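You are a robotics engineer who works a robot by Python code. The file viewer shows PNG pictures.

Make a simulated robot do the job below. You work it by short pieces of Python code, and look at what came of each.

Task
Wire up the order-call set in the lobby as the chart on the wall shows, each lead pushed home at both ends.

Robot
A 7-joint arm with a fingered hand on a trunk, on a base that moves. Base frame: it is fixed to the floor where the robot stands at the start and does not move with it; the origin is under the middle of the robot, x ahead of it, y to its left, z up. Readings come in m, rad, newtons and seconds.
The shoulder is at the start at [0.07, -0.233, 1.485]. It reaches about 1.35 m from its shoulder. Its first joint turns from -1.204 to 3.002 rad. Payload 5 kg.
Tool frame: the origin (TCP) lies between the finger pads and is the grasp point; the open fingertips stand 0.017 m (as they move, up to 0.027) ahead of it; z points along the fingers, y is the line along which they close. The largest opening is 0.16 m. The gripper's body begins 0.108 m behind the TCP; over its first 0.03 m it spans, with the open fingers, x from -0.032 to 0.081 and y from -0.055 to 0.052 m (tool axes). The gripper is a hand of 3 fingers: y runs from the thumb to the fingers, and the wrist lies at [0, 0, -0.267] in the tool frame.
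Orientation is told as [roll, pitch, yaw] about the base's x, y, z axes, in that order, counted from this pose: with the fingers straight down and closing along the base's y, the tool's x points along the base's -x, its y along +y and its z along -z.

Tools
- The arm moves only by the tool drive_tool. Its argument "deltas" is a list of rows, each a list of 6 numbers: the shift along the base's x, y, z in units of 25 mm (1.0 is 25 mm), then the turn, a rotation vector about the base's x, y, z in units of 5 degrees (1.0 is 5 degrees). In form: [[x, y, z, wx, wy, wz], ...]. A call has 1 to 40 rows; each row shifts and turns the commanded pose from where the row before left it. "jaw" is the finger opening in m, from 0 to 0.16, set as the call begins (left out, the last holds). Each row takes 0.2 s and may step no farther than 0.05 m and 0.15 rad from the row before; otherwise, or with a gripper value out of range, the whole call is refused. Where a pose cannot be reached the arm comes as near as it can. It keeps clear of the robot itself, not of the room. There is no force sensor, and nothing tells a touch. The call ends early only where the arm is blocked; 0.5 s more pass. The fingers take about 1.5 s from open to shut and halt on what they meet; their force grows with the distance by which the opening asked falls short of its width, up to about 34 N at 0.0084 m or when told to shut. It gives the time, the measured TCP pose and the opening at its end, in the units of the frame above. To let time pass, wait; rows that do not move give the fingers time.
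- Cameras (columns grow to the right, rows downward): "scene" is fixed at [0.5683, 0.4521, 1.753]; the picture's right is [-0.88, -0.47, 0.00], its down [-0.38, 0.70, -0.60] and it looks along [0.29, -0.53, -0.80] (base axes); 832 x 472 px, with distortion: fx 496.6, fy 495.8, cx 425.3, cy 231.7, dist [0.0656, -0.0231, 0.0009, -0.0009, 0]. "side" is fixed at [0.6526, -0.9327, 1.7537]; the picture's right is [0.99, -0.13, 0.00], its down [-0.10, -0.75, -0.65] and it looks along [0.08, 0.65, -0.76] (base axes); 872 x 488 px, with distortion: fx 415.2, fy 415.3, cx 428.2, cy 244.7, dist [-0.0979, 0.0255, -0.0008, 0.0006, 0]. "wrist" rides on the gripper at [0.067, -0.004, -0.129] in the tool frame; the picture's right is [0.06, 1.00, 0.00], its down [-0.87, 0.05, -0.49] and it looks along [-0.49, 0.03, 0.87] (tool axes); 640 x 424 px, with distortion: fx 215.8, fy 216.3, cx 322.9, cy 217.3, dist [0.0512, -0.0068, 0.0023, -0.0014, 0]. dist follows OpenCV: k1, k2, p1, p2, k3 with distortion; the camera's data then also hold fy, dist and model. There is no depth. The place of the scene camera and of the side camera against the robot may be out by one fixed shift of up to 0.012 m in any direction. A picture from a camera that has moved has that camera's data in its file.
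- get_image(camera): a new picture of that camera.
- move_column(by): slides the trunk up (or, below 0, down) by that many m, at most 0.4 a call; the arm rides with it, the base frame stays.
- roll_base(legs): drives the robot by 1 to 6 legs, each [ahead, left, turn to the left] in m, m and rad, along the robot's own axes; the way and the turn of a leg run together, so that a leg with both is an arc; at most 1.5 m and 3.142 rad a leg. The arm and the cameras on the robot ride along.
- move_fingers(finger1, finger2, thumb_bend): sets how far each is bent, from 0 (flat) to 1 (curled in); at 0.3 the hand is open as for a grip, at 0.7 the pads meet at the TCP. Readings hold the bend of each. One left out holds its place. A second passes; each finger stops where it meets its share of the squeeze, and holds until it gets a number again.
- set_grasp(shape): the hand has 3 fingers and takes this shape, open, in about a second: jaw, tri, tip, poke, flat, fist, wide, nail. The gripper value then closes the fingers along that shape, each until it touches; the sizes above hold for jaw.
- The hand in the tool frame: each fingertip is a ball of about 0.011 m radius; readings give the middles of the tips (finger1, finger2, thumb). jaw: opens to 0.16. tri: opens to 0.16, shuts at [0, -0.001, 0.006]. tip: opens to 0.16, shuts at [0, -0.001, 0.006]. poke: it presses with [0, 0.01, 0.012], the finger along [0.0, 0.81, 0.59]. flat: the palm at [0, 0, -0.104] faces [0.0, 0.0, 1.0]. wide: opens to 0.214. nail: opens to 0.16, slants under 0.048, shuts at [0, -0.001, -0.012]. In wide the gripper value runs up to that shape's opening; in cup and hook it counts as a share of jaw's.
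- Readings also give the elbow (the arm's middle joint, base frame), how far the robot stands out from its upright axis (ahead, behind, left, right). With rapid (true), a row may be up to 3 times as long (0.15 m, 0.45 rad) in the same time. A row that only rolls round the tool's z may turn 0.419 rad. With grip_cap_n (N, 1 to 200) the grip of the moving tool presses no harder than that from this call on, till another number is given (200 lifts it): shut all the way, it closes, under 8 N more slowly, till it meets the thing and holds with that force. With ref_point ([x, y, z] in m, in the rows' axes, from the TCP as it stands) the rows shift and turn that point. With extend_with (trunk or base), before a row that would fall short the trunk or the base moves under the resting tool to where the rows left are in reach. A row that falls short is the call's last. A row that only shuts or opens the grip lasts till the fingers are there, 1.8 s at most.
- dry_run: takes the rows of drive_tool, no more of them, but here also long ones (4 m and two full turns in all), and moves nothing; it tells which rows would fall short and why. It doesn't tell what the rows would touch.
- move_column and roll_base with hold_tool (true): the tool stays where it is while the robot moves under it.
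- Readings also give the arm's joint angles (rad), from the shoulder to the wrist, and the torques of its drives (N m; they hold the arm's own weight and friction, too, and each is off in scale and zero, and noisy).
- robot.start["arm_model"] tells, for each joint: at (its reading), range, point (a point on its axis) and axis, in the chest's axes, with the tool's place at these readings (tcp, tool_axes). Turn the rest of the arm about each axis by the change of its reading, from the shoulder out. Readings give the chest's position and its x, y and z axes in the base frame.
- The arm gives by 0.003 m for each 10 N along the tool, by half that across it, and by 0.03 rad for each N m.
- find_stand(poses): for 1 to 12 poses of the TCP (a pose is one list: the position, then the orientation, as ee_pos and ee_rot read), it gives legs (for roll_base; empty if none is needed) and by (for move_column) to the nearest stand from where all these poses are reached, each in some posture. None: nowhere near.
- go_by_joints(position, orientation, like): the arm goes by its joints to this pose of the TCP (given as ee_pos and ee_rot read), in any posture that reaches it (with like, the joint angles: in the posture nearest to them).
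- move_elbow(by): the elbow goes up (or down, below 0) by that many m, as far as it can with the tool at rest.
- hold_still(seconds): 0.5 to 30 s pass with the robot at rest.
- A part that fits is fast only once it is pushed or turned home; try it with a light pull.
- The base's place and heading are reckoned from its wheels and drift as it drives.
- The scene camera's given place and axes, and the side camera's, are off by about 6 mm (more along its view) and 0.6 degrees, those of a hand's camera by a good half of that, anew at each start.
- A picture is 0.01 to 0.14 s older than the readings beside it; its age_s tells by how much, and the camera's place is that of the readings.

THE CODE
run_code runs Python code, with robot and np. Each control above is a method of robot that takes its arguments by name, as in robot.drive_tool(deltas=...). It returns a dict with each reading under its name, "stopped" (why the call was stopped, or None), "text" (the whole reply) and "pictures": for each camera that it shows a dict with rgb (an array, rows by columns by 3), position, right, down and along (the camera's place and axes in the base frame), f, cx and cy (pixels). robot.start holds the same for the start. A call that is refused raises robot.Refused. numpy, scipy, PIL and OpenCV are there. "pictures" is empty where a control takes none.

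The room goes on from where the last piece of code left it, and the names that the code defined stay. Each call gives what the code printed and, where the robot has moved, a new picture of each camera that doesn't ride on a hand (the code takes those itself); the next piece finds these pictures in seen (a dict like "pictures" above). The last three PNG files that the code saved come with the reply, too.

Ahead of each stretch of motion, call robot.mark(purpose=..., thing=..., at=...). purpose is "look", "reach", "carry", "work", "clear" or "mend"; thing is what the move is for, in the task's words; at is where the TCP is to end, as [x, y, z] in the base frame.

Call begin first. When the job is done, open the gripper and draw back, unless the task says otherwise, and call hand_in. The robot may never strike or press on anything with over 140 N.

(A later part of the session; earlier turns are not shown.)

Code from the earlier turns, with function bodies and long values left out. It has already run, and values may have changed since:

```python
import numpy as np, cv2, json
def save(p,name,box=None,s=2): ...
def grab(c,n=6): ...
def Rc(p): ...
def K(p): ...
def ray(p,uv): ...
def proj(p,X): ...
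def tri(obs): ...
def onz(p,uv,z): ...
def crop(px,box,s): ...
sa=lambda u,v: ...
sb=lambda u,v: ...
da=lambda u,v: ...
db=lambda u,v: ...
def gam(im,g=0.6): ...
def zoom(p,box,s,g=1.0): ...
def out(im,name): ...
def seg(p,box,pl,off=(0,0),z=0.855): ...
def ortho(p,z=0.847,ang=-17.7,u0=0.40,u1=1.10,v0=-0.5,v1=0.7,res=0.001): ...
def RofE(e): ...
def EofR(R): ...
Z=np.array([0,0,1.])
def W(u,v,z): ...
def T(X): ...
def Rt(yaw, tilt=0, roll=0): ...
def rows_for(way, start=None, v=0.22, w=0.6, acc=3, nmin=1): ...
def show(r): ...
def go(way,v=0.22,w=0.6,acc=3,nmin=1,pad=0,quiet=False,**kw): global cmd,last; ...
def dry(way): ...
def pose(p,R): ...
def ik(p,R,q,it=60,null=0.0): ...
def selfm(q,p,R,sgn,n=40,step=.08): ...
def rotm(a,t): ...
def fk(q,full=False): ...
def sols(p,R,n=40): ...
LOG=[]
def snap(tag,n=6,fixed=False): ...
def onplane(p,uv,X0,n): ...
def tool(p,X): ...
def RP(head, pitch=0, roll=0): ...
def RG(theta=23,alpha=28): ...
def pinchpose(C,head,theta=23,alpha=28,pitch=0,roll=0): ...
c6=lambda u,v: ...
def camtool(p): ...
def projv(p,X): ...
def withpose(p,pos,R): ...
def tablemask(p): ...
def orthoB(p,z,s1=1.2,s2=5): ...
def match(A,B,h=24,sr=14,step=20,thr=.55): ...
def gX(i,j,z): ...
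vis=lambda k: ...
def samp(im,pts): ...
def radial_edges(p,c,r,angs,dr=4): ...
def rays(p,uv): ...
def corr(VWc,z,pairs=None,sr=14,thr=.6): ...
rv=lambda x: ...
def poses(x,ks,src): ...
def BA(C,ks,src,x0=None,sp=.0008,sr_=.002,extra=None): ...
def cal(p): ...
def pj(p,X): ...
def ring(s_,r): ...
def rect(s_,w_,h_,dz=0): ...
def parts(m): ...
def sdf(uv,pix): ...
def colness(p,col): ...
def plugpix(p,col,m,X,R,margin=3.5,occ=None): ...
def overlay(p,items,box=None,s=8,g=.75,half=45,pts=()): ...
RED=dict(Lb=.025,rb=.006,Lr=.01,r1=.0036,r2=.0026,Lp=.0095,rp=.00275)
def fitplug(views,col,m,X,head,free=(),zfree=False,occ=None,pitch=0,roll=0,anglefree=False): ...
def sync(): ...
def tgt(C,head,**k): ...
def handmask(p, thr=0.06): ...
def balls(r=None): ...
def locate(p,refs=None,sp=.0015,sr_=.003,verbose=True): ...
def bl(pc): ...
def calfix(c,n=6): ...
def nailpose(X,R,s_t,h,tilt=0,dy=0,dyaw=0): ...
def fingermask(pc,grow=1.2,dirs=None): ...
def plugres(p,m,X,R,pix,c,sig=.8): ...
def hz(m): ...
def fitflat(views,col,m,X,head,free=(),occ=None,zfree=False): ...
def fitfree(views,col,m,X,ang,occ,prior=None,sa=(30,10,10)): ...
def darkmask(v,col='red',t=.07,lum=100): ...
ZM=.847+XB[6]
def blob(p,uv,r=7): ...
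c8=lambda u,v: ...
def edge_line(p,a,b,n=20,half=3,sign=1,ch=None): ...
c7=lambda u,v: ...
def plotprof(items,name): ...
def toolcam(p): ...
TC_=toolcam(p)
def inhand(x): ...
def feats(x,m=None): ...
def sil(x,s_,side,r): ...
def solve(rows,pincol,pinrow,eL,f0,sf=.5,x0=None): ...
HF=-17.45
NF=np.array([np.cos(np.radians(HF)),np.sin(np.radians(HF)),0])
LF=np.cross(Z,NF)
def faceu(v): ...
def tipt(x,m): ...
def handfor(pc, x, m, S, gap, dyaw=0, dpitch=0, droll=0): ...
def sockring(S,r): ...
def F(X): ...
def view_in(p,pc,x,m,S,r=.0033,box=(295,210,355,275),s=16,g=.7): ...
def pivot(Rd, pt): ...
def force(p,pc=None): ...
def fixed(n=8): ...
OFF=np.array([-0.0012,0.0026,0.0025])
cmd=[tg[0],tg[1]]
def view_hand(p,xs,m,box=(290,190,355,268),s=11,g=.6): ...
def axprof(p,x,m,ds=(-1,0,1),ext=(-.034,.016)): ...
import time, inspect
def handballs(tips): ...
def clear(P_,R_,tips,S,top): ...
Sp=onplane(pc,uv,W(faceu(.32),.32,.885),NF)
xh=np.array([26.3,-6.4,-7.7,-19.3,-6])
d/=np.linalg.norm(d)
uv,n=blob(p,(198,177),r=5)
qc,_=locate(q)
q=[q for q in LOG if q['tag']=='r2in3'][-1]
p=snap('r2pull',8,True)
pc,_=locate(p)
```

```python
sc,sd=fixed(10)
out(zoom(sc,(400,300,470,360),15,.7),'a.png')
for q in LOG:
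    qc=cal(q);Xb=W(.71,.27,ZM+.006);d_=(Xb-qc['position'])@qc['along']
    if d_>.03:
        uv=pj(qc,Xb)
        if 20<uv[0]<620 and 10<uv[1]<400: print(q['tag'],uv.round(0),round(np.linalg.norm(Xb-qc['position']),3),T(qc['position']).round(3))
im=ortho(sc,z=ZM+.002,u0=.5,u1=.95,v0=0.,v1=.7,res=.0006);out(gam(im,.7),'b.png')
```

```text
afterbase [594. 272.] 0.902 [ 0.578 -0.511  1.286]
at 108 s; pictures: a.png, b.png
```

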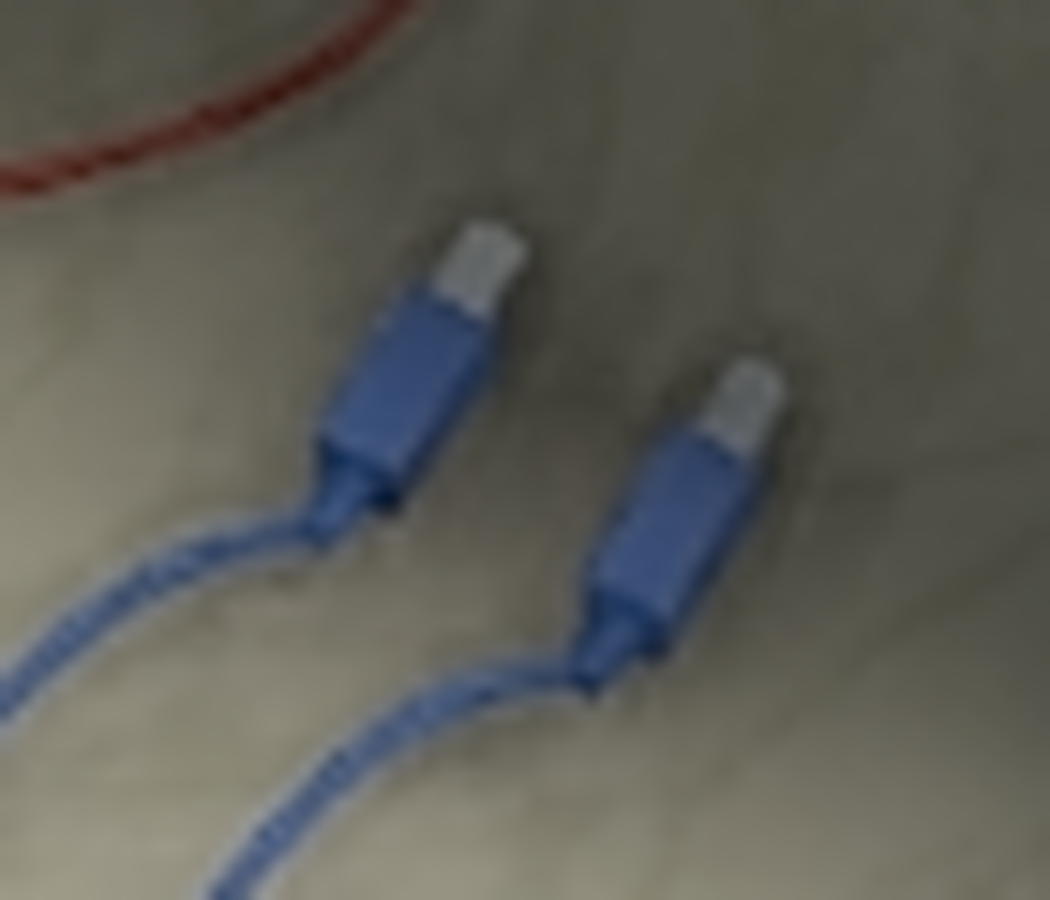

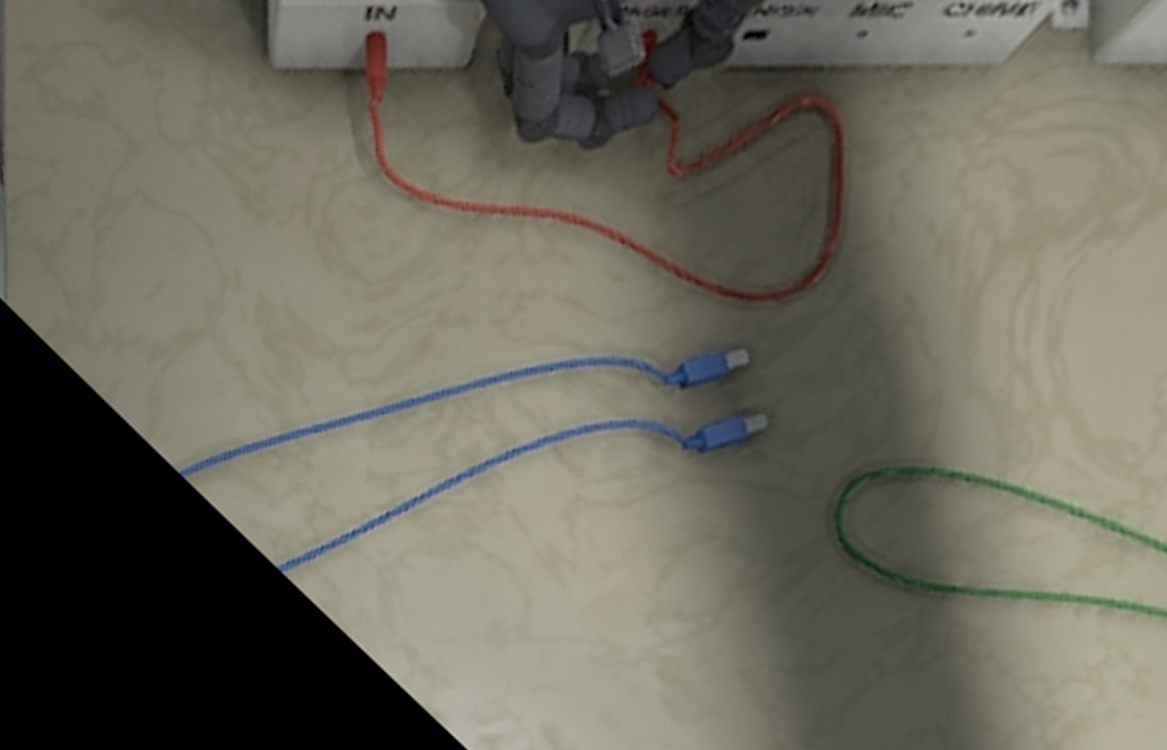

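```python
BLUE=dict(Lb=.028,wb=.014,hb=.011,Lr=.011,r1=.0042,r2=.0027,Lp=.012,wp=.011,hp=.008,dil=.00035)
res={}
for nm,X0 in (('A',W(.735,.262,ZM+.006)),('B',W(.696,.251,ZM+.006))):
    m,X,R,hd,e=fitflat([sc,sd],'blue',BLUE,X0,-91,free=('Lb','wb','hb'))
    print(nm,{k:round(v*1000,1) for k,v in m.items()},T(X).round(4),round(hd,1),round(e,2));res[nm]=(m,X,R)
out(overlay(sc,list(res.values()),box=(405,305,465,355),s=16),'a.png')
out(overlay(sd,list(res.values()),box=(402,172,442,204),s=24),'b.png')
for q in LOG:
    print(q['tag'],(q['tips'][:,1:]*1000).round(1).ravel())
q=[q for q in LOG if q['tag']=='r2pre'][-1];out(zoom(q,(290,0,420,50),8,.6),'c.png')
```

```text
A {'Lb': np.float64(25.3), 'wb': np.float64(10.8), 'hb': np.float64(15.5), 'Lr': 11.0, 'r1': 4.2, 'r2': 2.7, 'Lp': 12.0, 'wp': 11.0, 'hp': 8.0, 'dil': 0.3} [0.7296 0.2676 0.8572] -93.3 0.59
B {'Lb': np.float64(24.1), 'wb': np.float64(11.1), 'hb': np.float64(16.0), 'Lr': 11.0, 'r1': 4.2, 'r2': 2.7, 'Lp': 12.0, 'wp': 11.0, 'hp': 8.0, 'dil': 0.3} [0.6909 0.2582 0.8574] -92.4 0.59
afterbase [ 90.    6.7  90.    6.5 -91.8   5. ]
hover1 [ 24.4 -11.7  24.1 -10.9 -24.7 -12.6]
hover1b [ -4.9 -10.8  15.5   1.8 -14.8  -1.6]
hover1c [-14.5 -18.3  21.2   6.3 -22.1   5.2]
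poke [ 17.4 -19.8  28.  -16.9  29.9 -14.6]
poke2 [ 19.3 -22.9  29.4 -20.5  31.3 -18.6]
pre1 [  7.7 -23.9  13.1 -13.2  19.3 -19.2]
free [ -3.  -18.1   4.5  -7.4   6.8 -15.4]
open2 [ 83.5   9.2  86.5   8.1 -85.9   6.3]
pre2 [ 20.2 -13.   16.9   2.6 -12.5  -3. ]
down1 [ 20.2 -13.   19.    6.3 -21.8   4.4]
close1 [ 20.2 -13.    7.5   5.5  -8.4   2.6]
close2 [ 20.2 -13.   14.8   7.6  -2.    0.8]
close3 [ 20.2 -13.    8.8   5.8 -22.8   9.3]
open3 [ 20.2 -13.   20.8   5.3 -36.5   9. ]
pre4 [ 20.2 -13.   16.6   6.2 -17.6   5. ]
close4 [ 20.2 -13.   12.1   6.5  -9.8   3.5]
lift1 [ 20.2 -13.   11.    6.9 -13.8   5.4]
nail1 [ 21.8 -11.2  21.1 -11.8 -23.4 -13.5]
nail2 [ 21.8 -11.2  21.1 -11.8 -23.4 -13.5]
nail3 [  7.5  -9.9  14.3 -12.  -18.2 -13.4]
nail4 [  7.2 -11.   13.5 -11.2 -16.1 -13. ]
nail5 [ 23.8 -11.6  22.8 -11.4 -25.  -13.9]
nail6 [  8.5 -10.7  14.3 -12.5 -17.  -12.3]
nail7 [ 18.8 -12.3  20.  -11.6 -20.5 -12.7]
nail8 [  6.1 -11.9  15.  -11.8 -17.6 -13.3]
nail9 [  6.1 -11.9  14.2 -12.  -15.6 -13. ]
nail10 [  6.1 -11.9  12.5 -12.2 -15.  -13.1]
nail11 [  4.8 -11.5  12.5 -12.2 -15.  -13.1]
chg1 [  4.8 -11.5  11.8 -10.8 -14.6 -13.1]
chg2 [  4.8 -11.5  11.8 -10.8 -14.6 -13.1]
chg3 [  4.8 -11.5  11.8 -10.8 -14.6 -13.1]
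chg4 [  4.8 -11.5  11.8 -10.8 -14.6 -13.1]
chg5 [  4.8 -11.5  11.8 -10.8 -14.6 -13.1]
chg6 [  4.8 -11.5  11.8 -10.8 -14.6 -13.1]
chg7 [  4.8 -11.5  11.8 -10.8 -14.6 -13.1]
chg8 [ 28.5 -11.1  28.  -11.7 -29.  -13.2]
r2a [ 51.4   5.9  50.6   5.8 -52.6   4.5]
r2b [ 51.8   6.8  50.6   5.8 -52.6   4.5]
r2c [ 22.2 -11.5  20.8 -11.9 -23.4 -13. ]
r2d [ 10.3 -12.8  11.2 -11.7 -12.7 -14.5]
r2e [  7.9 -11.6  11.2 -11.7 -12.7 -14.5]
ctx0 [  7.9 -11.6  11.2 -11.7 -12.7 -14.5]
r2hold [  7.9 -11.6  11.2 -11.7 -12.7 -14.5]
r2pre [  8.1 -12.3  11.  -11.4 -12.8 -12.8]
r2g2 [  8.1 -12.3  11.  -11.4 -12.8 -12.8]
r2in1 [  8.1 -11.8  11.  -11.4 -12.8 -12.8]
r2in2 [  9.2 -11.   11.  -11.4 -12.8 -12.8]
r2in3 [  9.2 -11.   11.5 -10.2 -12.2 -12.3]
r2in4 [  9.2 -11.   11.5 -10.2 -12.2 -12.3]
r2pull [  9.4 -11.8  11.5 -10.2 -12.2 -12.3]
at 108 s; pictures: a.png, b.png, c.png
```

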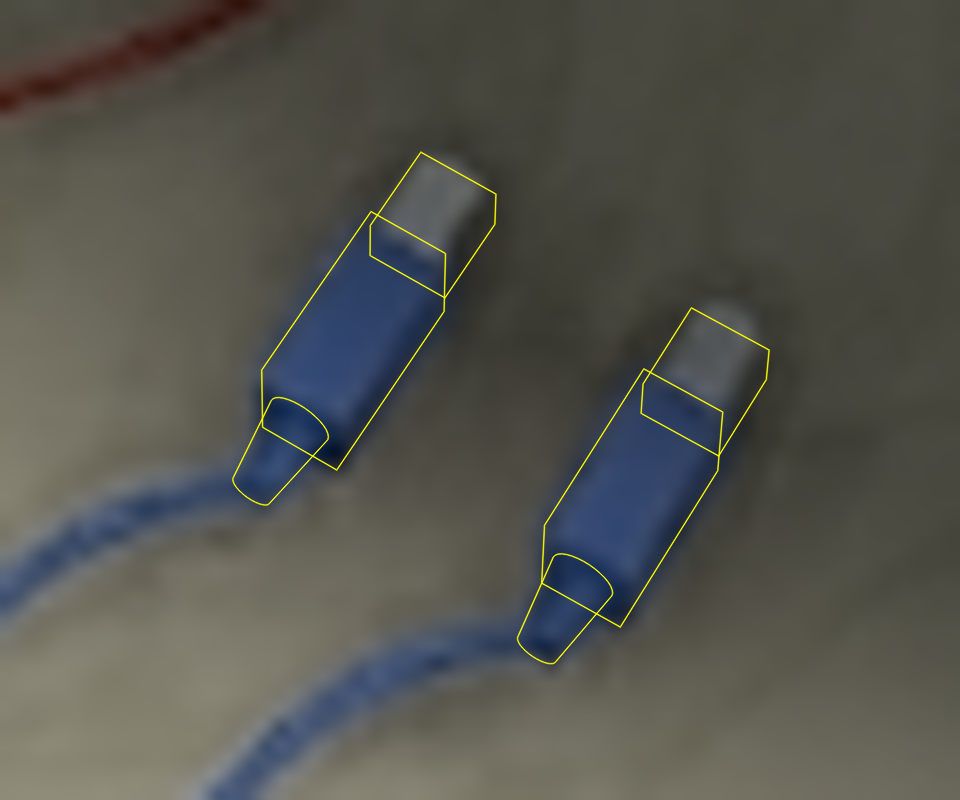

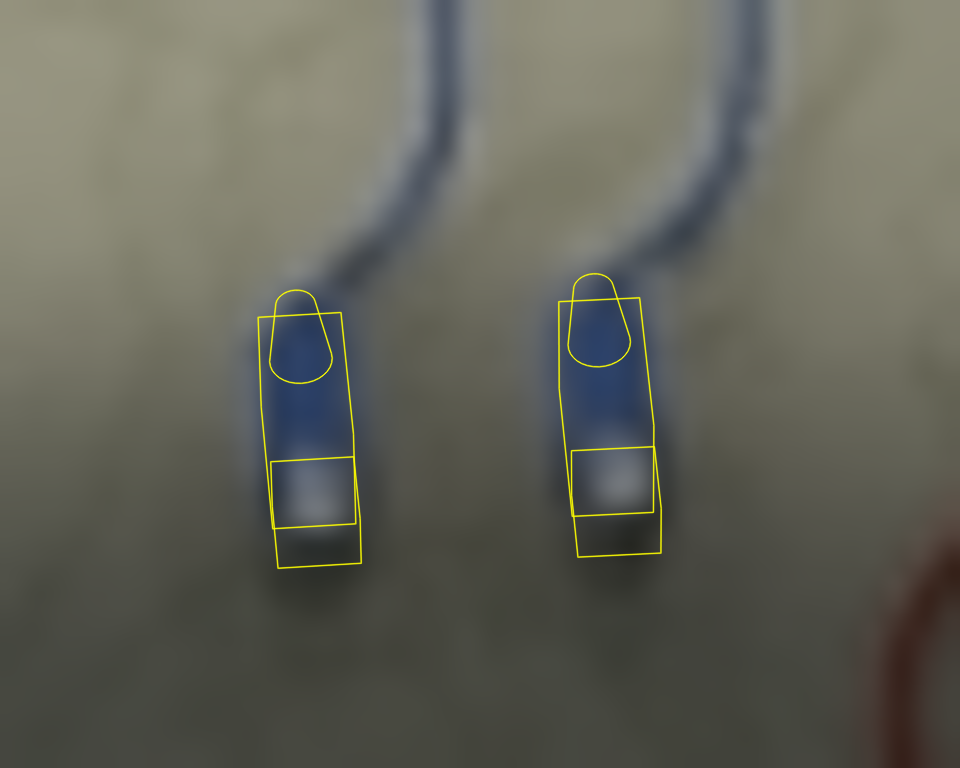

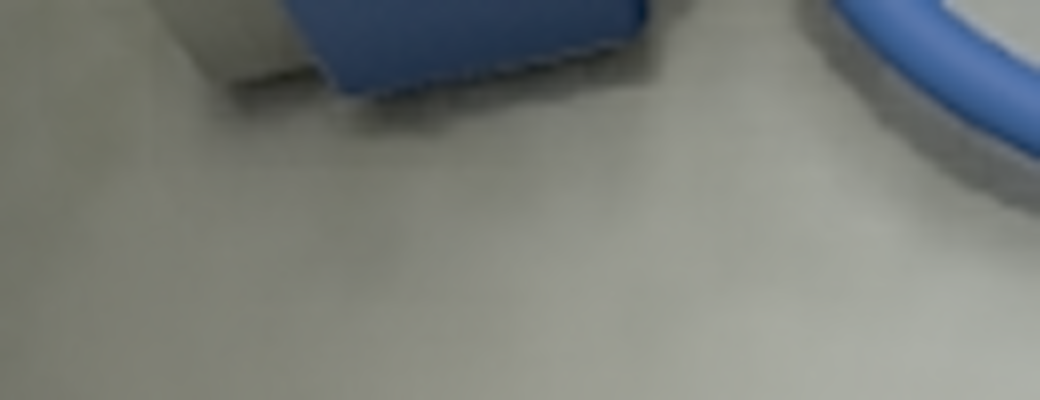

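```python
Pm=W(.80,.31,.955)
robot.mark(purpose='clear',thing='red lead in keypad PAGERS',at=[float(a) for a in Pm])
P0,R0_=cmd[0].copy(),cmd[1].copy()
go([(P0-NF*.0004,R0_)],acc=1,jaw=.028,quiet=True,pad=1)
up=-R0_[:,2]
way=[(P0-NF*.006+up*.012,R0_),(P0-NF*.025+up*.035+Z*.005,R0_),(Pm,Rt(-40,0,-12))]
print(dry(way))
go(way,v=.10,w=.5,acc=3)
p=snap('b0',8,True);pc,_=locate(p)
out(zoom(p,(0,0,640,424),2,.7),'a.png')
out(overlay(pc,[(RED,Sp,RP(HF))],half=32,s=13,g=.6),'b.png')
```

```text
every row is in reach
fingertips at the last pose, as now bent (base frame): [[0.861, 0.084, 0.963], [0.885, 0.066, 0.963], [0.841, 0.038, 0.975]]
t 112.5 stop None pos [0.8566 0.055  0.9566] uvz [0.7993 0.3128 0.9566] rot [-11.92   0.06 -40.22] 
  err mm(uvz) [-0.7  2.8  1.6] deg [ 0.1  -0.01 -0.22] gap 0.0273 bend [0.68, 0.68, 0.53] 
  tips [[0.0146, 0.0242, -0.0117], [-0.0145, 0.0246, -0.0115], [0.0009, -0.0254, -0.0139]] 
  q [1.693, 0.501, -2.157, 1.716, -1.234, 0.093, 1.88] tau [55.24, -0.72, 12.36, -2.71, -0.7, -0.05, -0.25]
b0 786 corr [-1.1 -0.3 -0.2 -1.4 -0.6  1.5] sg [0.1 0.1 0.1 0.2 0.5 0.2] rms 0.15 true-cmd [-0.8  2.6  1.4]
at 112 s; pictures: scene, side, a.png, b.png
```

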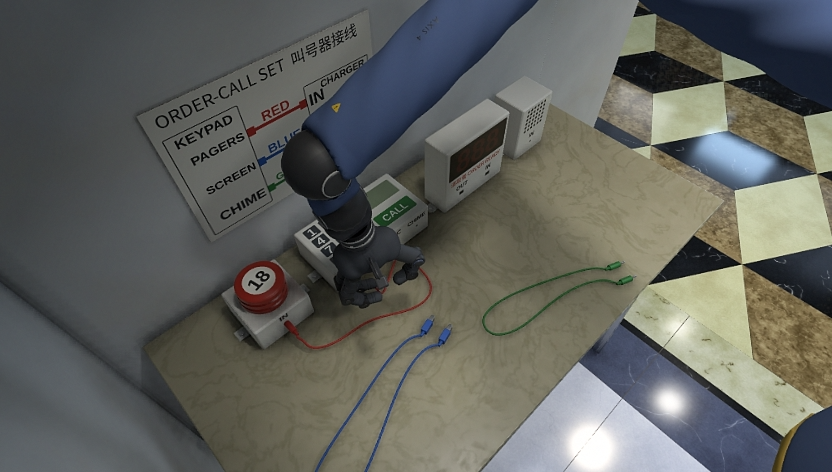

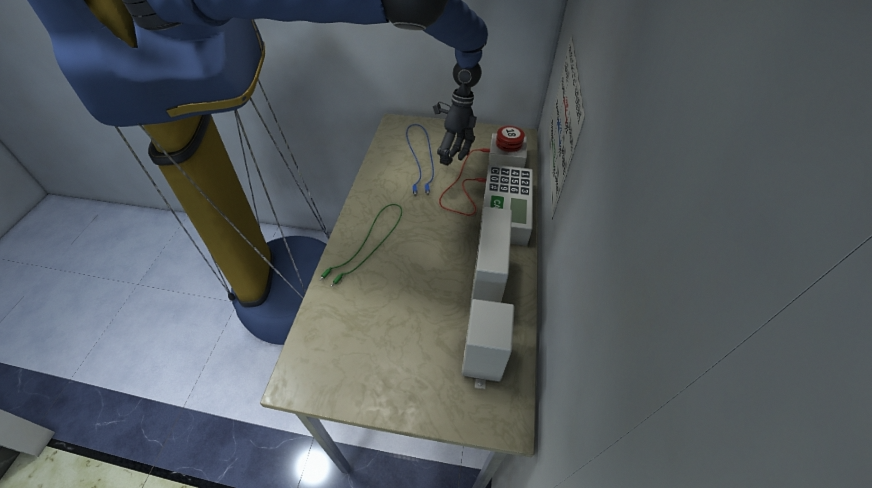

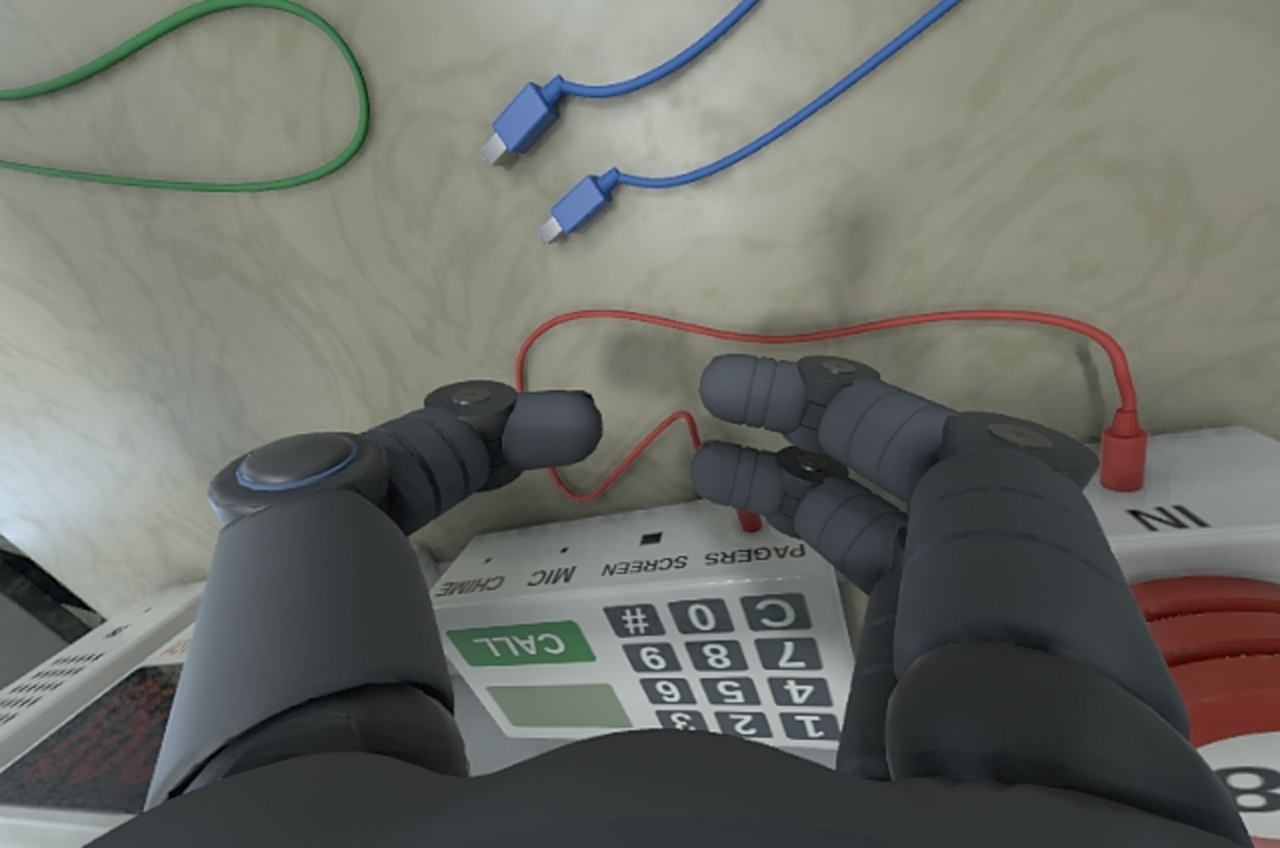

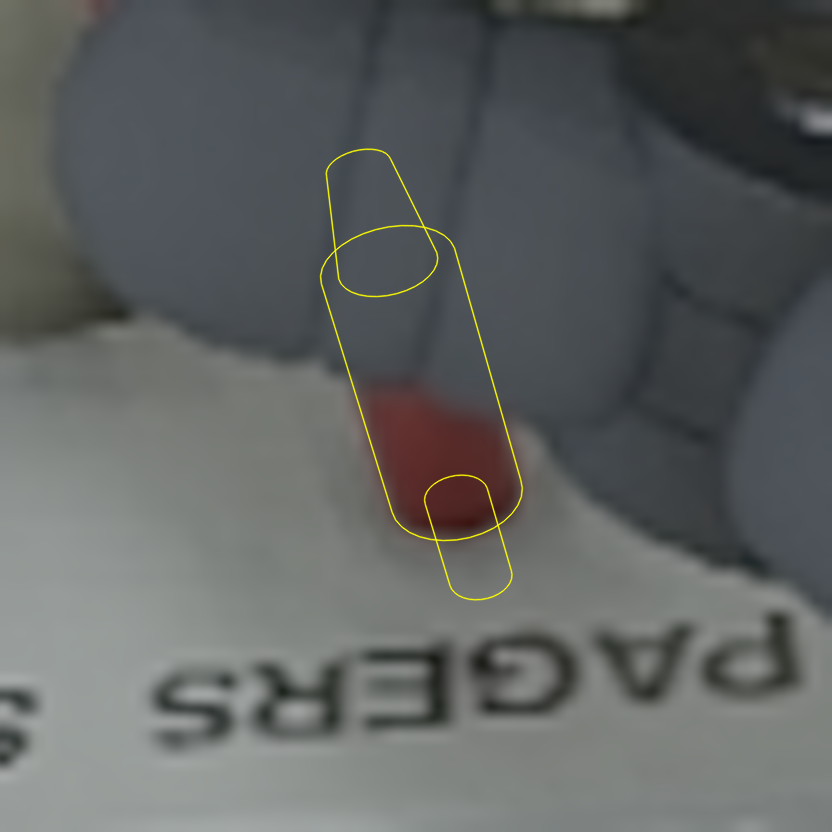

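```python
pb0=pc
out(zoom(p,(232,28,322,128),11,.8),'a.png')
out(zoom(p,(308,255,344,283),28,.6),'b.png')
q=[q for q in LOG if q['tag']=='r2hold'][-1];out(zoom(q,(535,10,600,85),13,.6),'c.png')
```

```text
at 112 s; pictures: a.png, b.png, c.png
```

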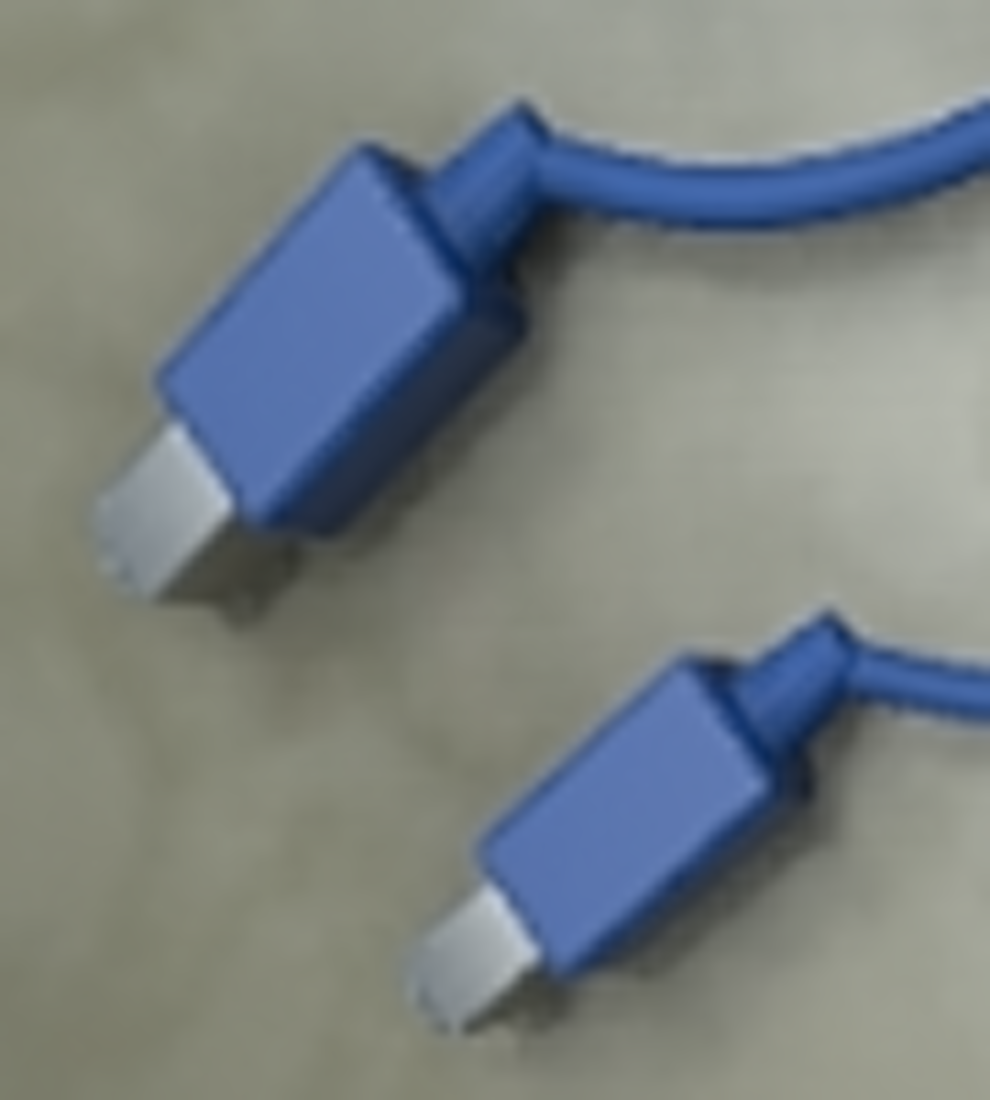

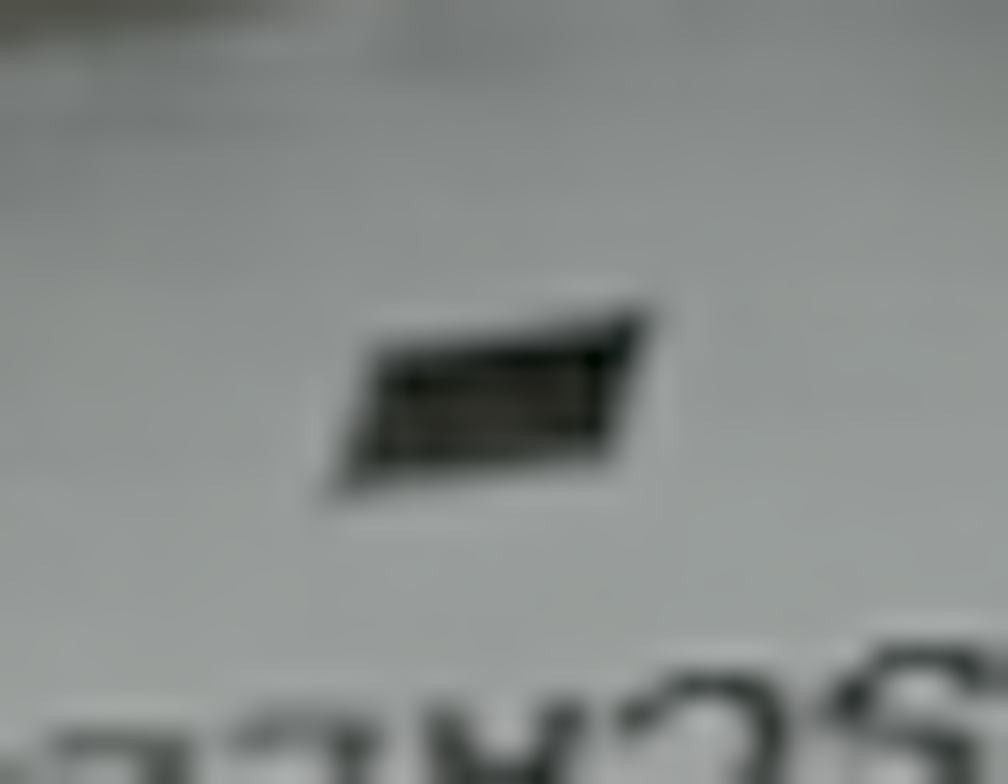

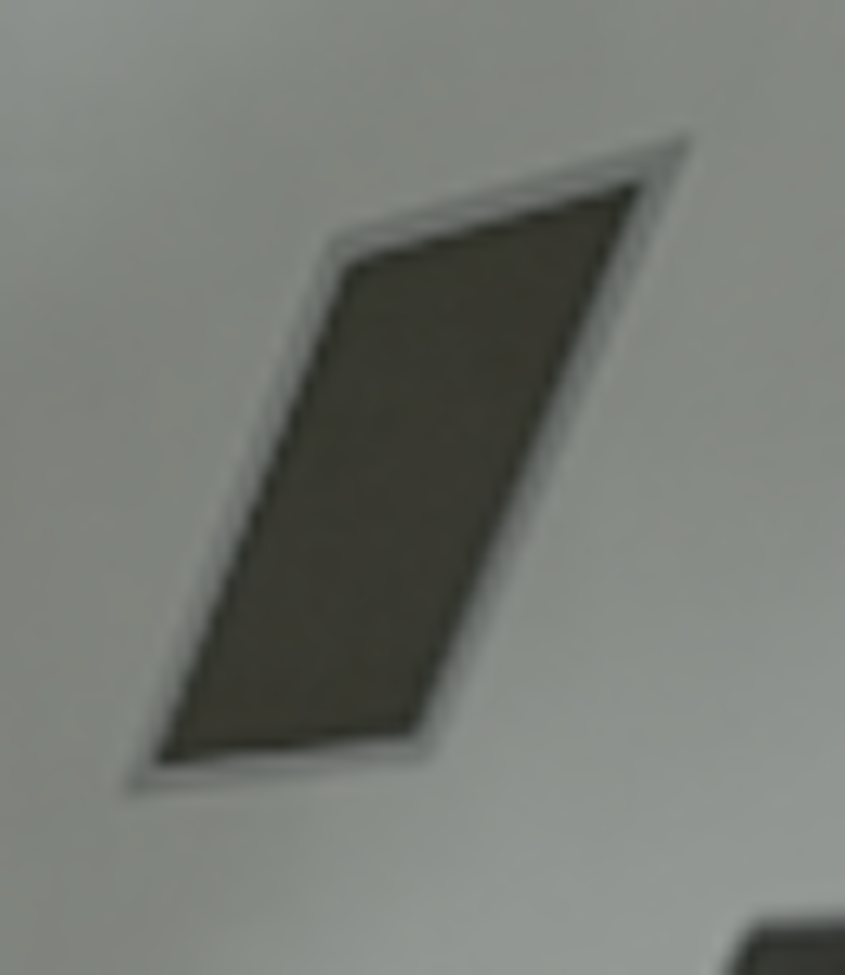

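```python
def zp(xy,o,s): return np.array(o)+np.array(xy,float)/s-.5
qc,_=locate(q)
cs=[onplane(qc,zp(c,(535,10),13),W(faceu(0),0,.885),NF) for c in ((345,265),(645,180),(418,735),(153,768))]
print('OUT hole',[(F(c-np.mean(cs,0))*1000).round(1) for c in cs],T(np.mean(cs,0)))
cs=[onplane(qc,zp(c,(535,10),13),W(faceu(0),0,.885),NF) for c in ((333,240),(692,133),(430,758),(125,795))]
print('OUT rim',[(F(c-np.mean(cs,0))*1000).round(1) for c in cs])
cs=[onplane(pb0,zp(c,(308,255),28),Sp,NF) for c in ((368,345),(655,310),(608,462),(330,495))]
print('SCREEN hole',[(F(c-np.mean(cs,0))*1000).round(1) for c in cs],T(np.mean(cs,0)))
o=(232,28)
RB=RP(-92.4);XB=res['B'][1]
for h in (.012,.014,.016,.018):
    print('h',h,'top',[((onz(pb0,zp(c,o,11),ZM+h)-XB)@RB*1000).round(1)[:2] for c in ((365,143),(468,295),(258,525),(157,382))])
print('bottom',[((onz(pb0,zp(c,o,11),ZM)-XB)@RB*1000).round(1)[:2] for c in ((525,320),(330,535))])
for h in (.010,.012,.014,.016):
    print('h',h,'pin top',[((onz(pb0,zp(c,o,11),ZM+h)-XB)@RB*1000).round(1)[:2] for c in ((180,428),(235,507),(150,598),(100,510))])
print([((onz(pb0,zp((255,612),o,11),ZM+h)-XB)@RB*1000).round(1)[:2] for h in (0,.002,.004)])
out(zoom(p,(236,58,268,90),30,1.),'a.png')
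```

```text
r2hold 621 corr [ 0.4  0.7  0.  -2.2  0.3 -0.2] sg [0.1 0.1 0.1 0.5 0.3 0.4] rms 0.13 true-cmd [-0.5  2.1  2.4]
OUT hole [array([-0. ,  6.4, -4.5]), array([-0. ,  6.5,  4.4]), array([-0. , -6.4,  4.5]), array([-0. , -6.5, -4.5])] [ 0.9107 -0.0076  0.8861]
OUT rim [array([-0. ,  7.1, -5.3]), array([-0. ,  7.2,  5.3]), array([-0. , -7.1,  5.2]), array([-0. , -7.2, -5.2])]
SCREEN hole [array([-0., -7., -5.]), array([-0. ,  6.9, -4.7]), array([-0. ,  6.6,  4.9]), array([-0. , -6.5,  4.8])] [0.9096 0.2601 0.885 ]
h 0.012 top [array([-23.6,  -6.8]), array([-24.3,   4.8]), array([1. , 5.4]), array([ 1.4, -6.5])]
h 0.014 top [array([-24.1,  -6.1]), array([-24.8,   5.5]), array([0.2, 6. ]), array([ 0.7, -5.7])]
h 0.016 top [array([-24.6,  -5.3]), array([-25.3,   6.2]), array([-0.5,  6.7]), array([-0. , -4.9])]
h 0.018 top [array([-25.1,  -4.5]), array([-25.8,   6.9]), array([-1.3,  7.4]), array([-0.8, -4.1])]
bottom [array([-24.2,   4.9]), array([0.3, 5.7])]
h 0.01 pin top [array([ 2.7, -4. ]), array([2.5, 2.6]), array([13.6,  2.8]), array([12.8, -4.2])]
h 0.012 pin top [array([ 2. , -3.2]), array([1.8, 3.3]), array([12.8,  3.5]), array([12. , -3.4])]
h 0.014 pin top [array([ 1.2, -2.5]), array([1., 4.]), array([11.9,  4.1]), array([11.1, -2.7])]
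h 0.016 pin top [array([ 0.5, -1.7]), array([0.3, 4.7]), array([11.1,  4.8]), array([10.3, -1.9])]
[array([10.2,  5.7]), array([9.4, 6.4]), array([8.6, 7. ])]
at 112 s; pictures: a.png
```

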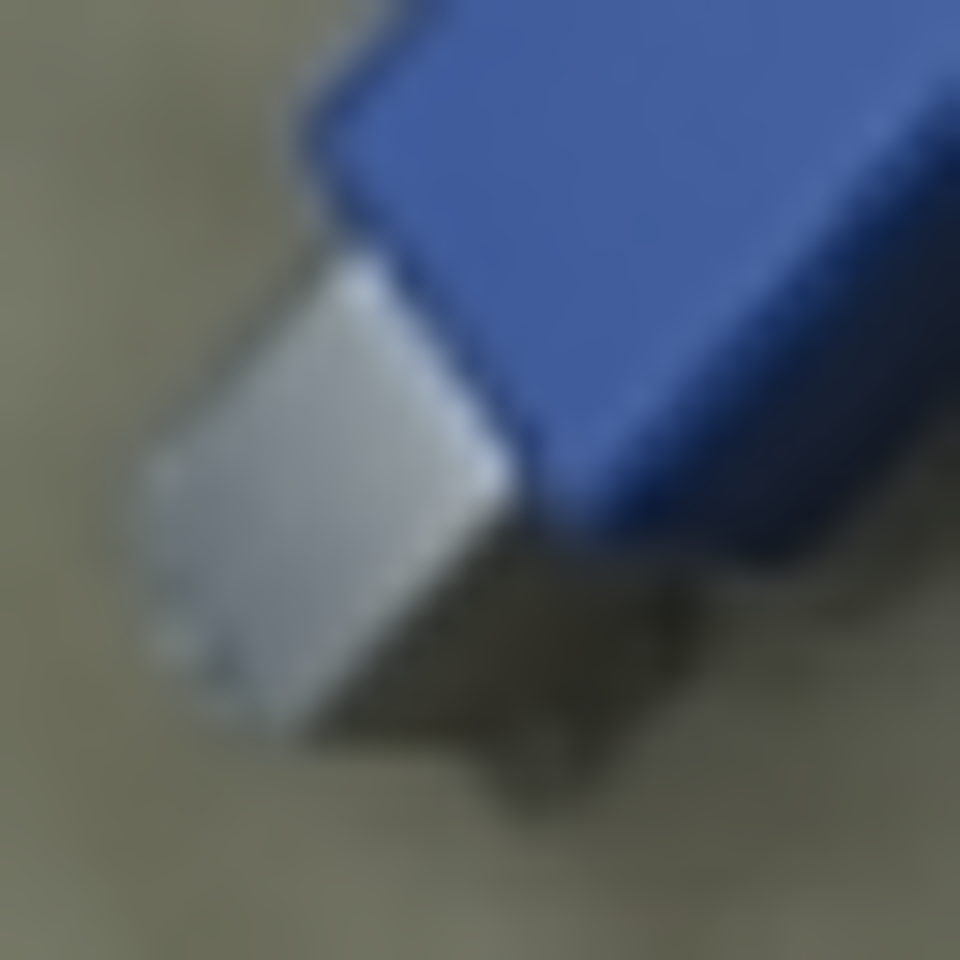

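```python
sc,sd=fixed(10)
BLUE=dict(Lb=.0248,wb=.0116,hb=.0155,Lr=.010,r1=.0042,r2=.0027,Lp=.012,wp=.007,hp=.011,dil=.0002)
for nm in 'AB':
    m,X,R,hd,e=fitflat([pb0,sc],'blue',BLUE,res[nm][1],-92,free=('Lb','wb','hb'))
    print(nm,{k:float(round(v*1000,1)) for k,v in m.items()},T(X).round(4),round(hd,1),round(e,2));res[nm]=(m,X,R)
out(overlay(pb0,list(res.values()),box=(232,28,322,128),s=11,g=.7),'a.png')
out(overlay(sc,list(res.values()),box=(405,305,465,355),s=16),'b.png')
m,XB,RB=res['B']
for e_ in (.003,.0035,.004):
    print(e_,[((onplane(pb0,zp(c,(236,58),30),XB+RB[:,1]*e_,RB[:,1])-XB)@RB*1000).round(1) for c in ((520,490),(290,745),(465,745),(540,820),(710,620))])
try:
    import mujoco;print('mujoco')
except Exception as e: print(e)
```

```text
A {'Lb': 24.6, 'wb': 11.5, 'hb': 15.8, 'Lr': 10.0, 'r1': 4.2, 'r2': 2.7, 'Lp': 12.0, 'wp': 7.0, 'hp': 11.0, 'dil': 0.2} [0.7293 0.269  0.8573] -92.5 0.78
B {'Lb': 24.8, 'wb': 11.0, 'hb': 15.9, 'Lr': 10.0, 'r1': 4.2, 'r2': 2.7, 'Lp': 12.0, 'wp': 7.0, 'hp': 11.0, 'dil': 0.2} [0.6909 0.258  0.8574] -92.8 0.96
0.003 [array([2.3, 3. , 2.5]), array([13.9,  3. ,  1.4]), array([13. ,  3. , -8.7]), array([ 16. ,   3. , -18.1]), array([  6.1,   3. , -16.1])]
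0.0035 [array([1.7, 3.5, 4. ]), array([13.2,  3.5,  2.9]), array([12.4,  3.5, -7.2]), array([ 15.4,   3.5, -16.5]), array([  5.6,   3.5, -14.5])]
0.004 [array([1.2, 4. , 5.5]), array([12.6,  4. ,  4.4]), array([11.8,  4. , -5.6]), array([ 14.8,   4. , -15. ]), array([  5. ,   4. , -12.9])]
mujoco
at 112 s; pictures: a.png, b.png
```

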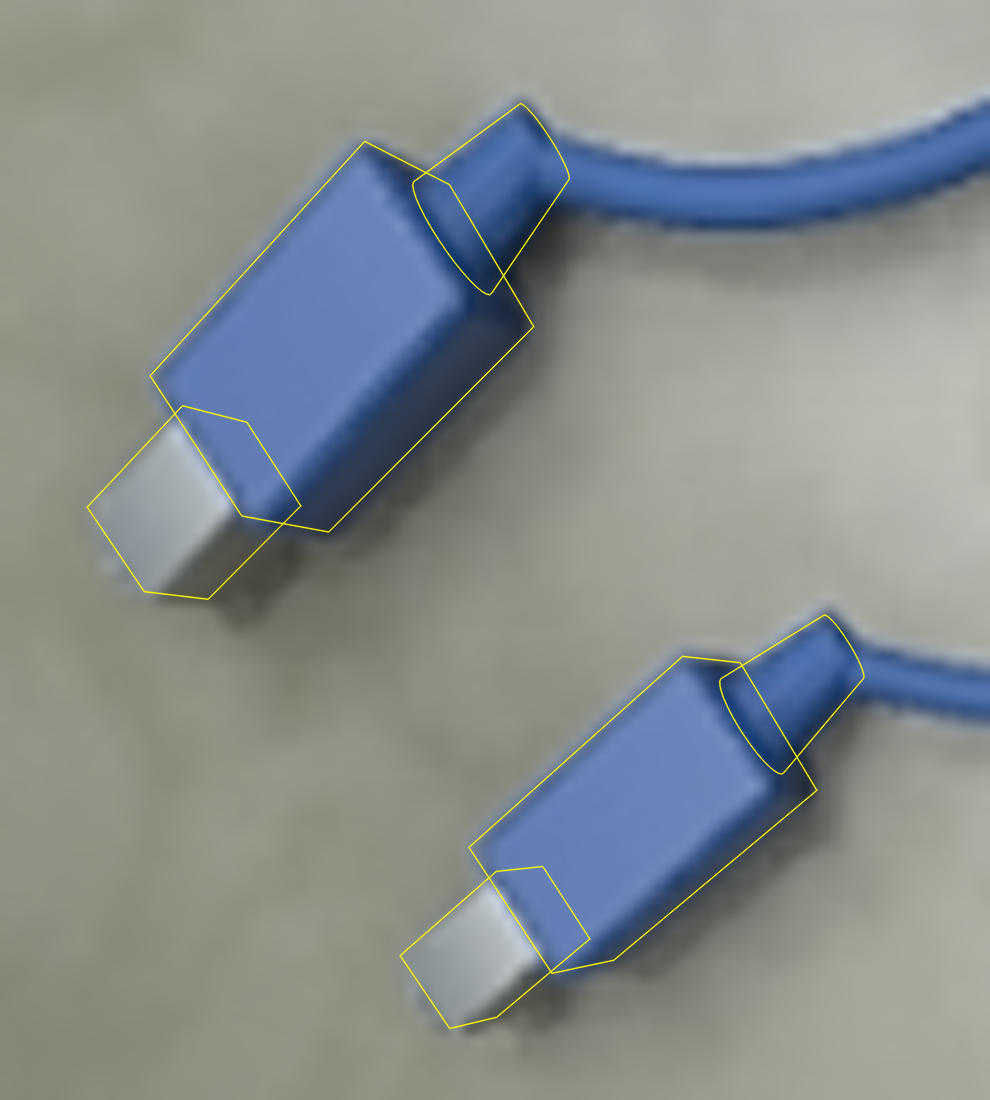

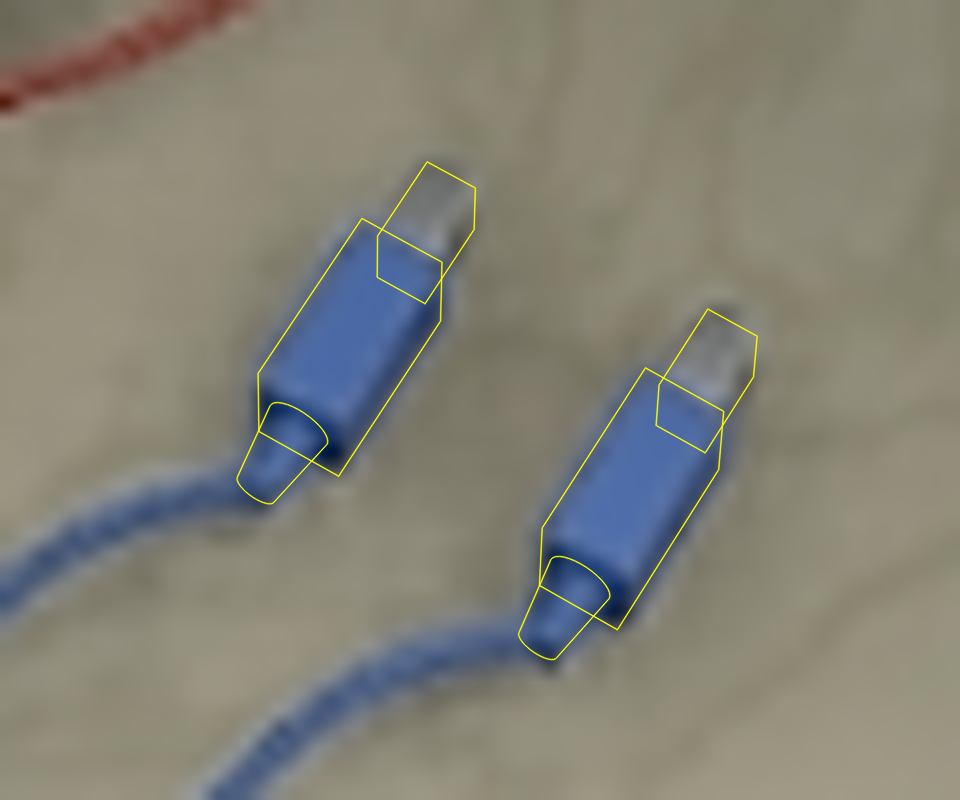

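```python
import itertools
def tipsim(paths,mus=(.25,.5,.8,1.1),mfs=(.6,1.,2.),errs=((0,0),(0,-.001),(0,.001)),taus=(0,.25),Tt=1.0,Rb=.0106):
    # x to the right (push direction), z up; box starts on edge, centred on x=0
    C=list(itertools.product(range(len(paths)),mus,mfs,range(len(errs)),taus));n=len(C)
    ip=np.array([c[0] for c in C]);mt=np.array([c[1] for c in C]);mf=np.array([c[2] for c in C]);er=np.array([errs[c[3]] for c in C]);ta=np.array([c[4] for c in C])
    a,b,bv=.0057,.0079,.0007;m=.01;I=m*(a*a+b*b)/3;k=1500.;cd=2.5;dt=1e-4
    x=np.zeros(n);z=np.full(n,b);th=np.zeros(n);vx=np.zeros(n);vz=np.zeros(n);w=np.zeros(n)
    cor=np.array([(sx*(a-bv),sz*(b-bv)) for sx in(-1,1) for sz in(-1,1)]);st=np.zeros((5,n))
    N=int(Tt/dt);ts=np.linspace(0,1,N)
    PP=[]
    for P_ in paths:
        P_=np.array(P_)/1000;s=np.r_[0,np.cumsum(np.linalg.norm(np.diff(P_,axis=0),axis=1))];s/=s[-1]
        PP.append([np.interp(np.clip(ts/.8,0,1),s,P_[:,j]) for j in(0,1)])
    PP=np.array(PP);VV=np.gradient(PP,dt,axis=2)
    for i in range(N):
        c,s=np.cos(th),np.sin(th);Fx=np.zeros(n);Fz=np.full(n,-m*9.81);M=ta*m*9.81*b*np.clip(-th/1.57,-1,1)-1e-6*w
        for j,(px,pz) in enumerate(cor):
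            rx=c*px-s*pz;rz=s*px+c*pz-bv;d=-(z+rz);Nn=np.where(d>0,np.maximum(k*d-cd*(vz+w*rx),0),0)
            vt=vx-w*rz;st[j]=np.clip(st[j]-k*vt*dt,-mt*Nn,mt*Nn);ft=np.clip(st[j]-cd*vt,-mt*Nn,mt*Nn)
            Fx+=ft;Fz+=Nn;M+=rx*Nn-rz*ft
        bx=PP[ip,0,i]+er[:,0]-x;bz=PP[ip,1,i]+er[:,1]-z
        lx=c*bx+s*bz;lz=-s*bx+c*bz;qx=np.clip(lx,-a+bv,a-bv);qz=np.clip(lz,-b+bv,b-bv);dd=np.hypot(lx-qx,lz-qz)+1e-9
        nx_,nz_=(qx-lx)/dd,(qz-lz)/dd;nx=c*nx_-s*nz_;nz=s*nx_+c*nz_;rx=c*qx-s*qz-nx*bv;rz=s*qx+c*qz-nz*bv
        d=Rb+bv-dd;ux=vx-w*rz-VV[ip,0,i];uz=vz+w*rx-VV[ip,1,i]
        Nn=np.where(d>0,np.maximum(k*d-cd*(ux*nx+uz*nz),0),0);vt=-ux*nz+uz*nx
        st[4]=np.clip(st[4]-k*vt*dt,-mf*Nn,mf*Nn);ft=np.clip(st[4]-cd*vt,-mf*Nn,mf*Nn)
        fx=Nn*nx-ft*nz;fz=Nn*nz+ft*nx;Fx+=fx;Fz+=fz;M+=rx*fz-rz*fx
        vx+=Fx/m*dt;vz+=Fz/m*dt;w+=M/I*dt;x+=vx*dt;z+=vz*dt;th+=w*dt
    ang=-np.degrees(th)
    for i,P_ in enumerate(paths):
        s=ip==i;ok=abs(ang-90)<15
        print(P_,'ok %.2f'%ok[s].mean(),'by table mu',[round(float(ok[s&(mt==u)].mean()),2) for u in mus],'by finger mu',[round(float(ok[s&(mf==u)].mean()),2) for u in mfs],'over',round(float((ang[s]>135).mean()),2),'x %.1f..%.1f'%(1000*x[s&ok].min(),1000*x[s&ok].max()) if (s&ok).any() else '')
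t0=time.time()
tipsim([[(-19,12),(0,12)],[(-19,15),(0,15)],[(-19,19),(0,19)],[(-19,12),(0,18)],[(-19,12),(0,22)],[(-19,12),(0,25)],[(-19,12),(-4,22),(5,22)],[(-19,12),(-6,19),(3,19)],[(-19,14),(5,24)],[(-17,16),(5,24)],[(-19,12),(-8,22),(0,24)]])
print(time.time()-t0)
```

```text
[(-19, 12), (0, 12)] ok 0.07 by table mu [0.0, 0.0, 0.11, 0.17] by finger mu [0.21, 0.0, 0.0] over 0.0 x 12.7..12.9
[(-19, 15), (0, 15)] ok 0.08 by table mu [0.0, 0.0, 0.17, 0.17] by finger mu [0.25, 0.0, 0.0] over 0.0 x 12.4..12.6
[(-19, 19), (0, 19)] ok 0.21 by table mu [0.0, 0.06, 0.39, 0.39] by finger mu [0.38, 0.25, 0.0] over 0.0 x 12.1..14.8
[(-19, 12), (0, 18)] ok 0.19 by table mu [0.0, 0.11, 0.33, 0.33] by finger mu [0.58, 0.0, 0.0] over 0.0 x 12.5..13.1
[(-19, 12), (0, 22)] ok 0.90 by table mu [0.61, 1.0, 1.0, 1.0] by finger mu [0.75, 0.96, 1.0] over 0.0 x 13.4..20.6
[(-19, 12), (0, 25)] ok 0.90 by table mu [0.61, 1.0, 1.0, 1.0] by finger mu [0.75, 0.96, 1.0] over 0.0 x 13.4..17.8
[(-19, 12), (-4, 22), (5, 22)] ok 0.89 by table mu [0.56, 1.0, 1.0, 1.0] by finger mu [0.75, 0.92, 1.0] over 0.0 x 13.2..17.0
[(-19, 12), (-6, 19), (3, 19)] ok 0.83 by table mu [0.33, 1.0, 1.0, 1.0] by finger mu [0.75, 0.88, 0.88] over 0.0 x 12.4..18.0
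[(-19, 14), (5, 24)] ok 0.92 by table mu [0.67, 1.0, 1.0, 1.0] by finger mu [0.75, 1.0, 1.0] over 0.0 x 13.4..17.7
[(-17, 16), (5, 24)] ok 0.89 by table mu [0.56, 1.0, 1.0, 1.0] by finger mu [0.75, 0.92, 1.0] over 0.0 x 13.4..17.7
[(-19, 12), (-8, 22), (0, 24)] ok 0.92 by table mu [0.67, 1.0, 1.0, 1.0] by finger mu [0.75, 1.0, 1.0] over 0.0 x 13.4..15.9
9.904006719589233
at 112 s; pictures: none, as the robot has not moved
```

```python
G={q['tag']:q for q in LOG}
def around(q,k,h=34,s=7,g=.5):
    t=q['tips'][k];c=pj(TC_,t);b=(int(c[0])-h,int(c[1])-h,int(c[0])+h,int(c[1])+h)
    return zoom(q,b,s,g)
out(np.vstack([np.hstack([around(G[t],k) for t in ('afterbase','r2a','r2b')]) for k in (2,0)]),'a.png')
out(np.vstack([np.hstack([around(G[t],k) for t in ('b0','down1','chg8')]) for k in (2,0)]),'b.png')
for t in ('down1','close1','pre4','close4','nail2','nail3','nail7','nail8','r2a','r2b','r2c','r2d'):
    q=G[t];print(t,'z-ZM',round(1000*(q['ee'][2]-ZM),1),'cmd+OFF',round(1000*(q['cmd'][0][2]+OFF[2]-ZM),1),'balls',(1000*(bl(q)[:,2]-ZM)).round(1), 'fixed' if 'scene' in q else '')
```

```text
down1 z-ZM 19.0 cmd+OFF 13.8 balls [22.6 14.8 18.7] 
close1 z-ZM 17.3 cmd+OFF 16.3 balls [20.9 15.8 16.2] 
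pre4 z-ZM 18.6 cmd+OFF 18.6 balls [22.3 15.  16.8] 
close4 z-ZM 18.1 cmd+OFF 17.2 balls [21.8 15.  16.4] 
nail2 z-ZM 0.8 cmd+OFF 1.6 balls [12.  12.6 14.3] 
nail3 z-ZM 1.2 cmd+OFF 1.6 balls [11.1 13.2 14.6] 
nail7 z-ZM 0.6 cmd+OFF 0.5 balls [12.9 12.1 13.4] 
nail8 z-ZM -0.0 cmd+OFF 0.5 balls [11.9 11.7 13.4] 
r2a z-ZM 47.7 cmd+OFF 47.6 balls [41.7 41.8 43.3] fixed
r2b z-ZM 18.5 cmd+OFF 18.9 balls [11.9 12.9 13.8] 
r2c z-ZM -0.6 cmd+OFF -0.5 balls [11.  11.2 12.4] 
r2d z-ZM -0.5 cmd+OFF -0.5 balls [12.4 11.1 14. ]
at 112 s; pictures: a.png, b.png
```

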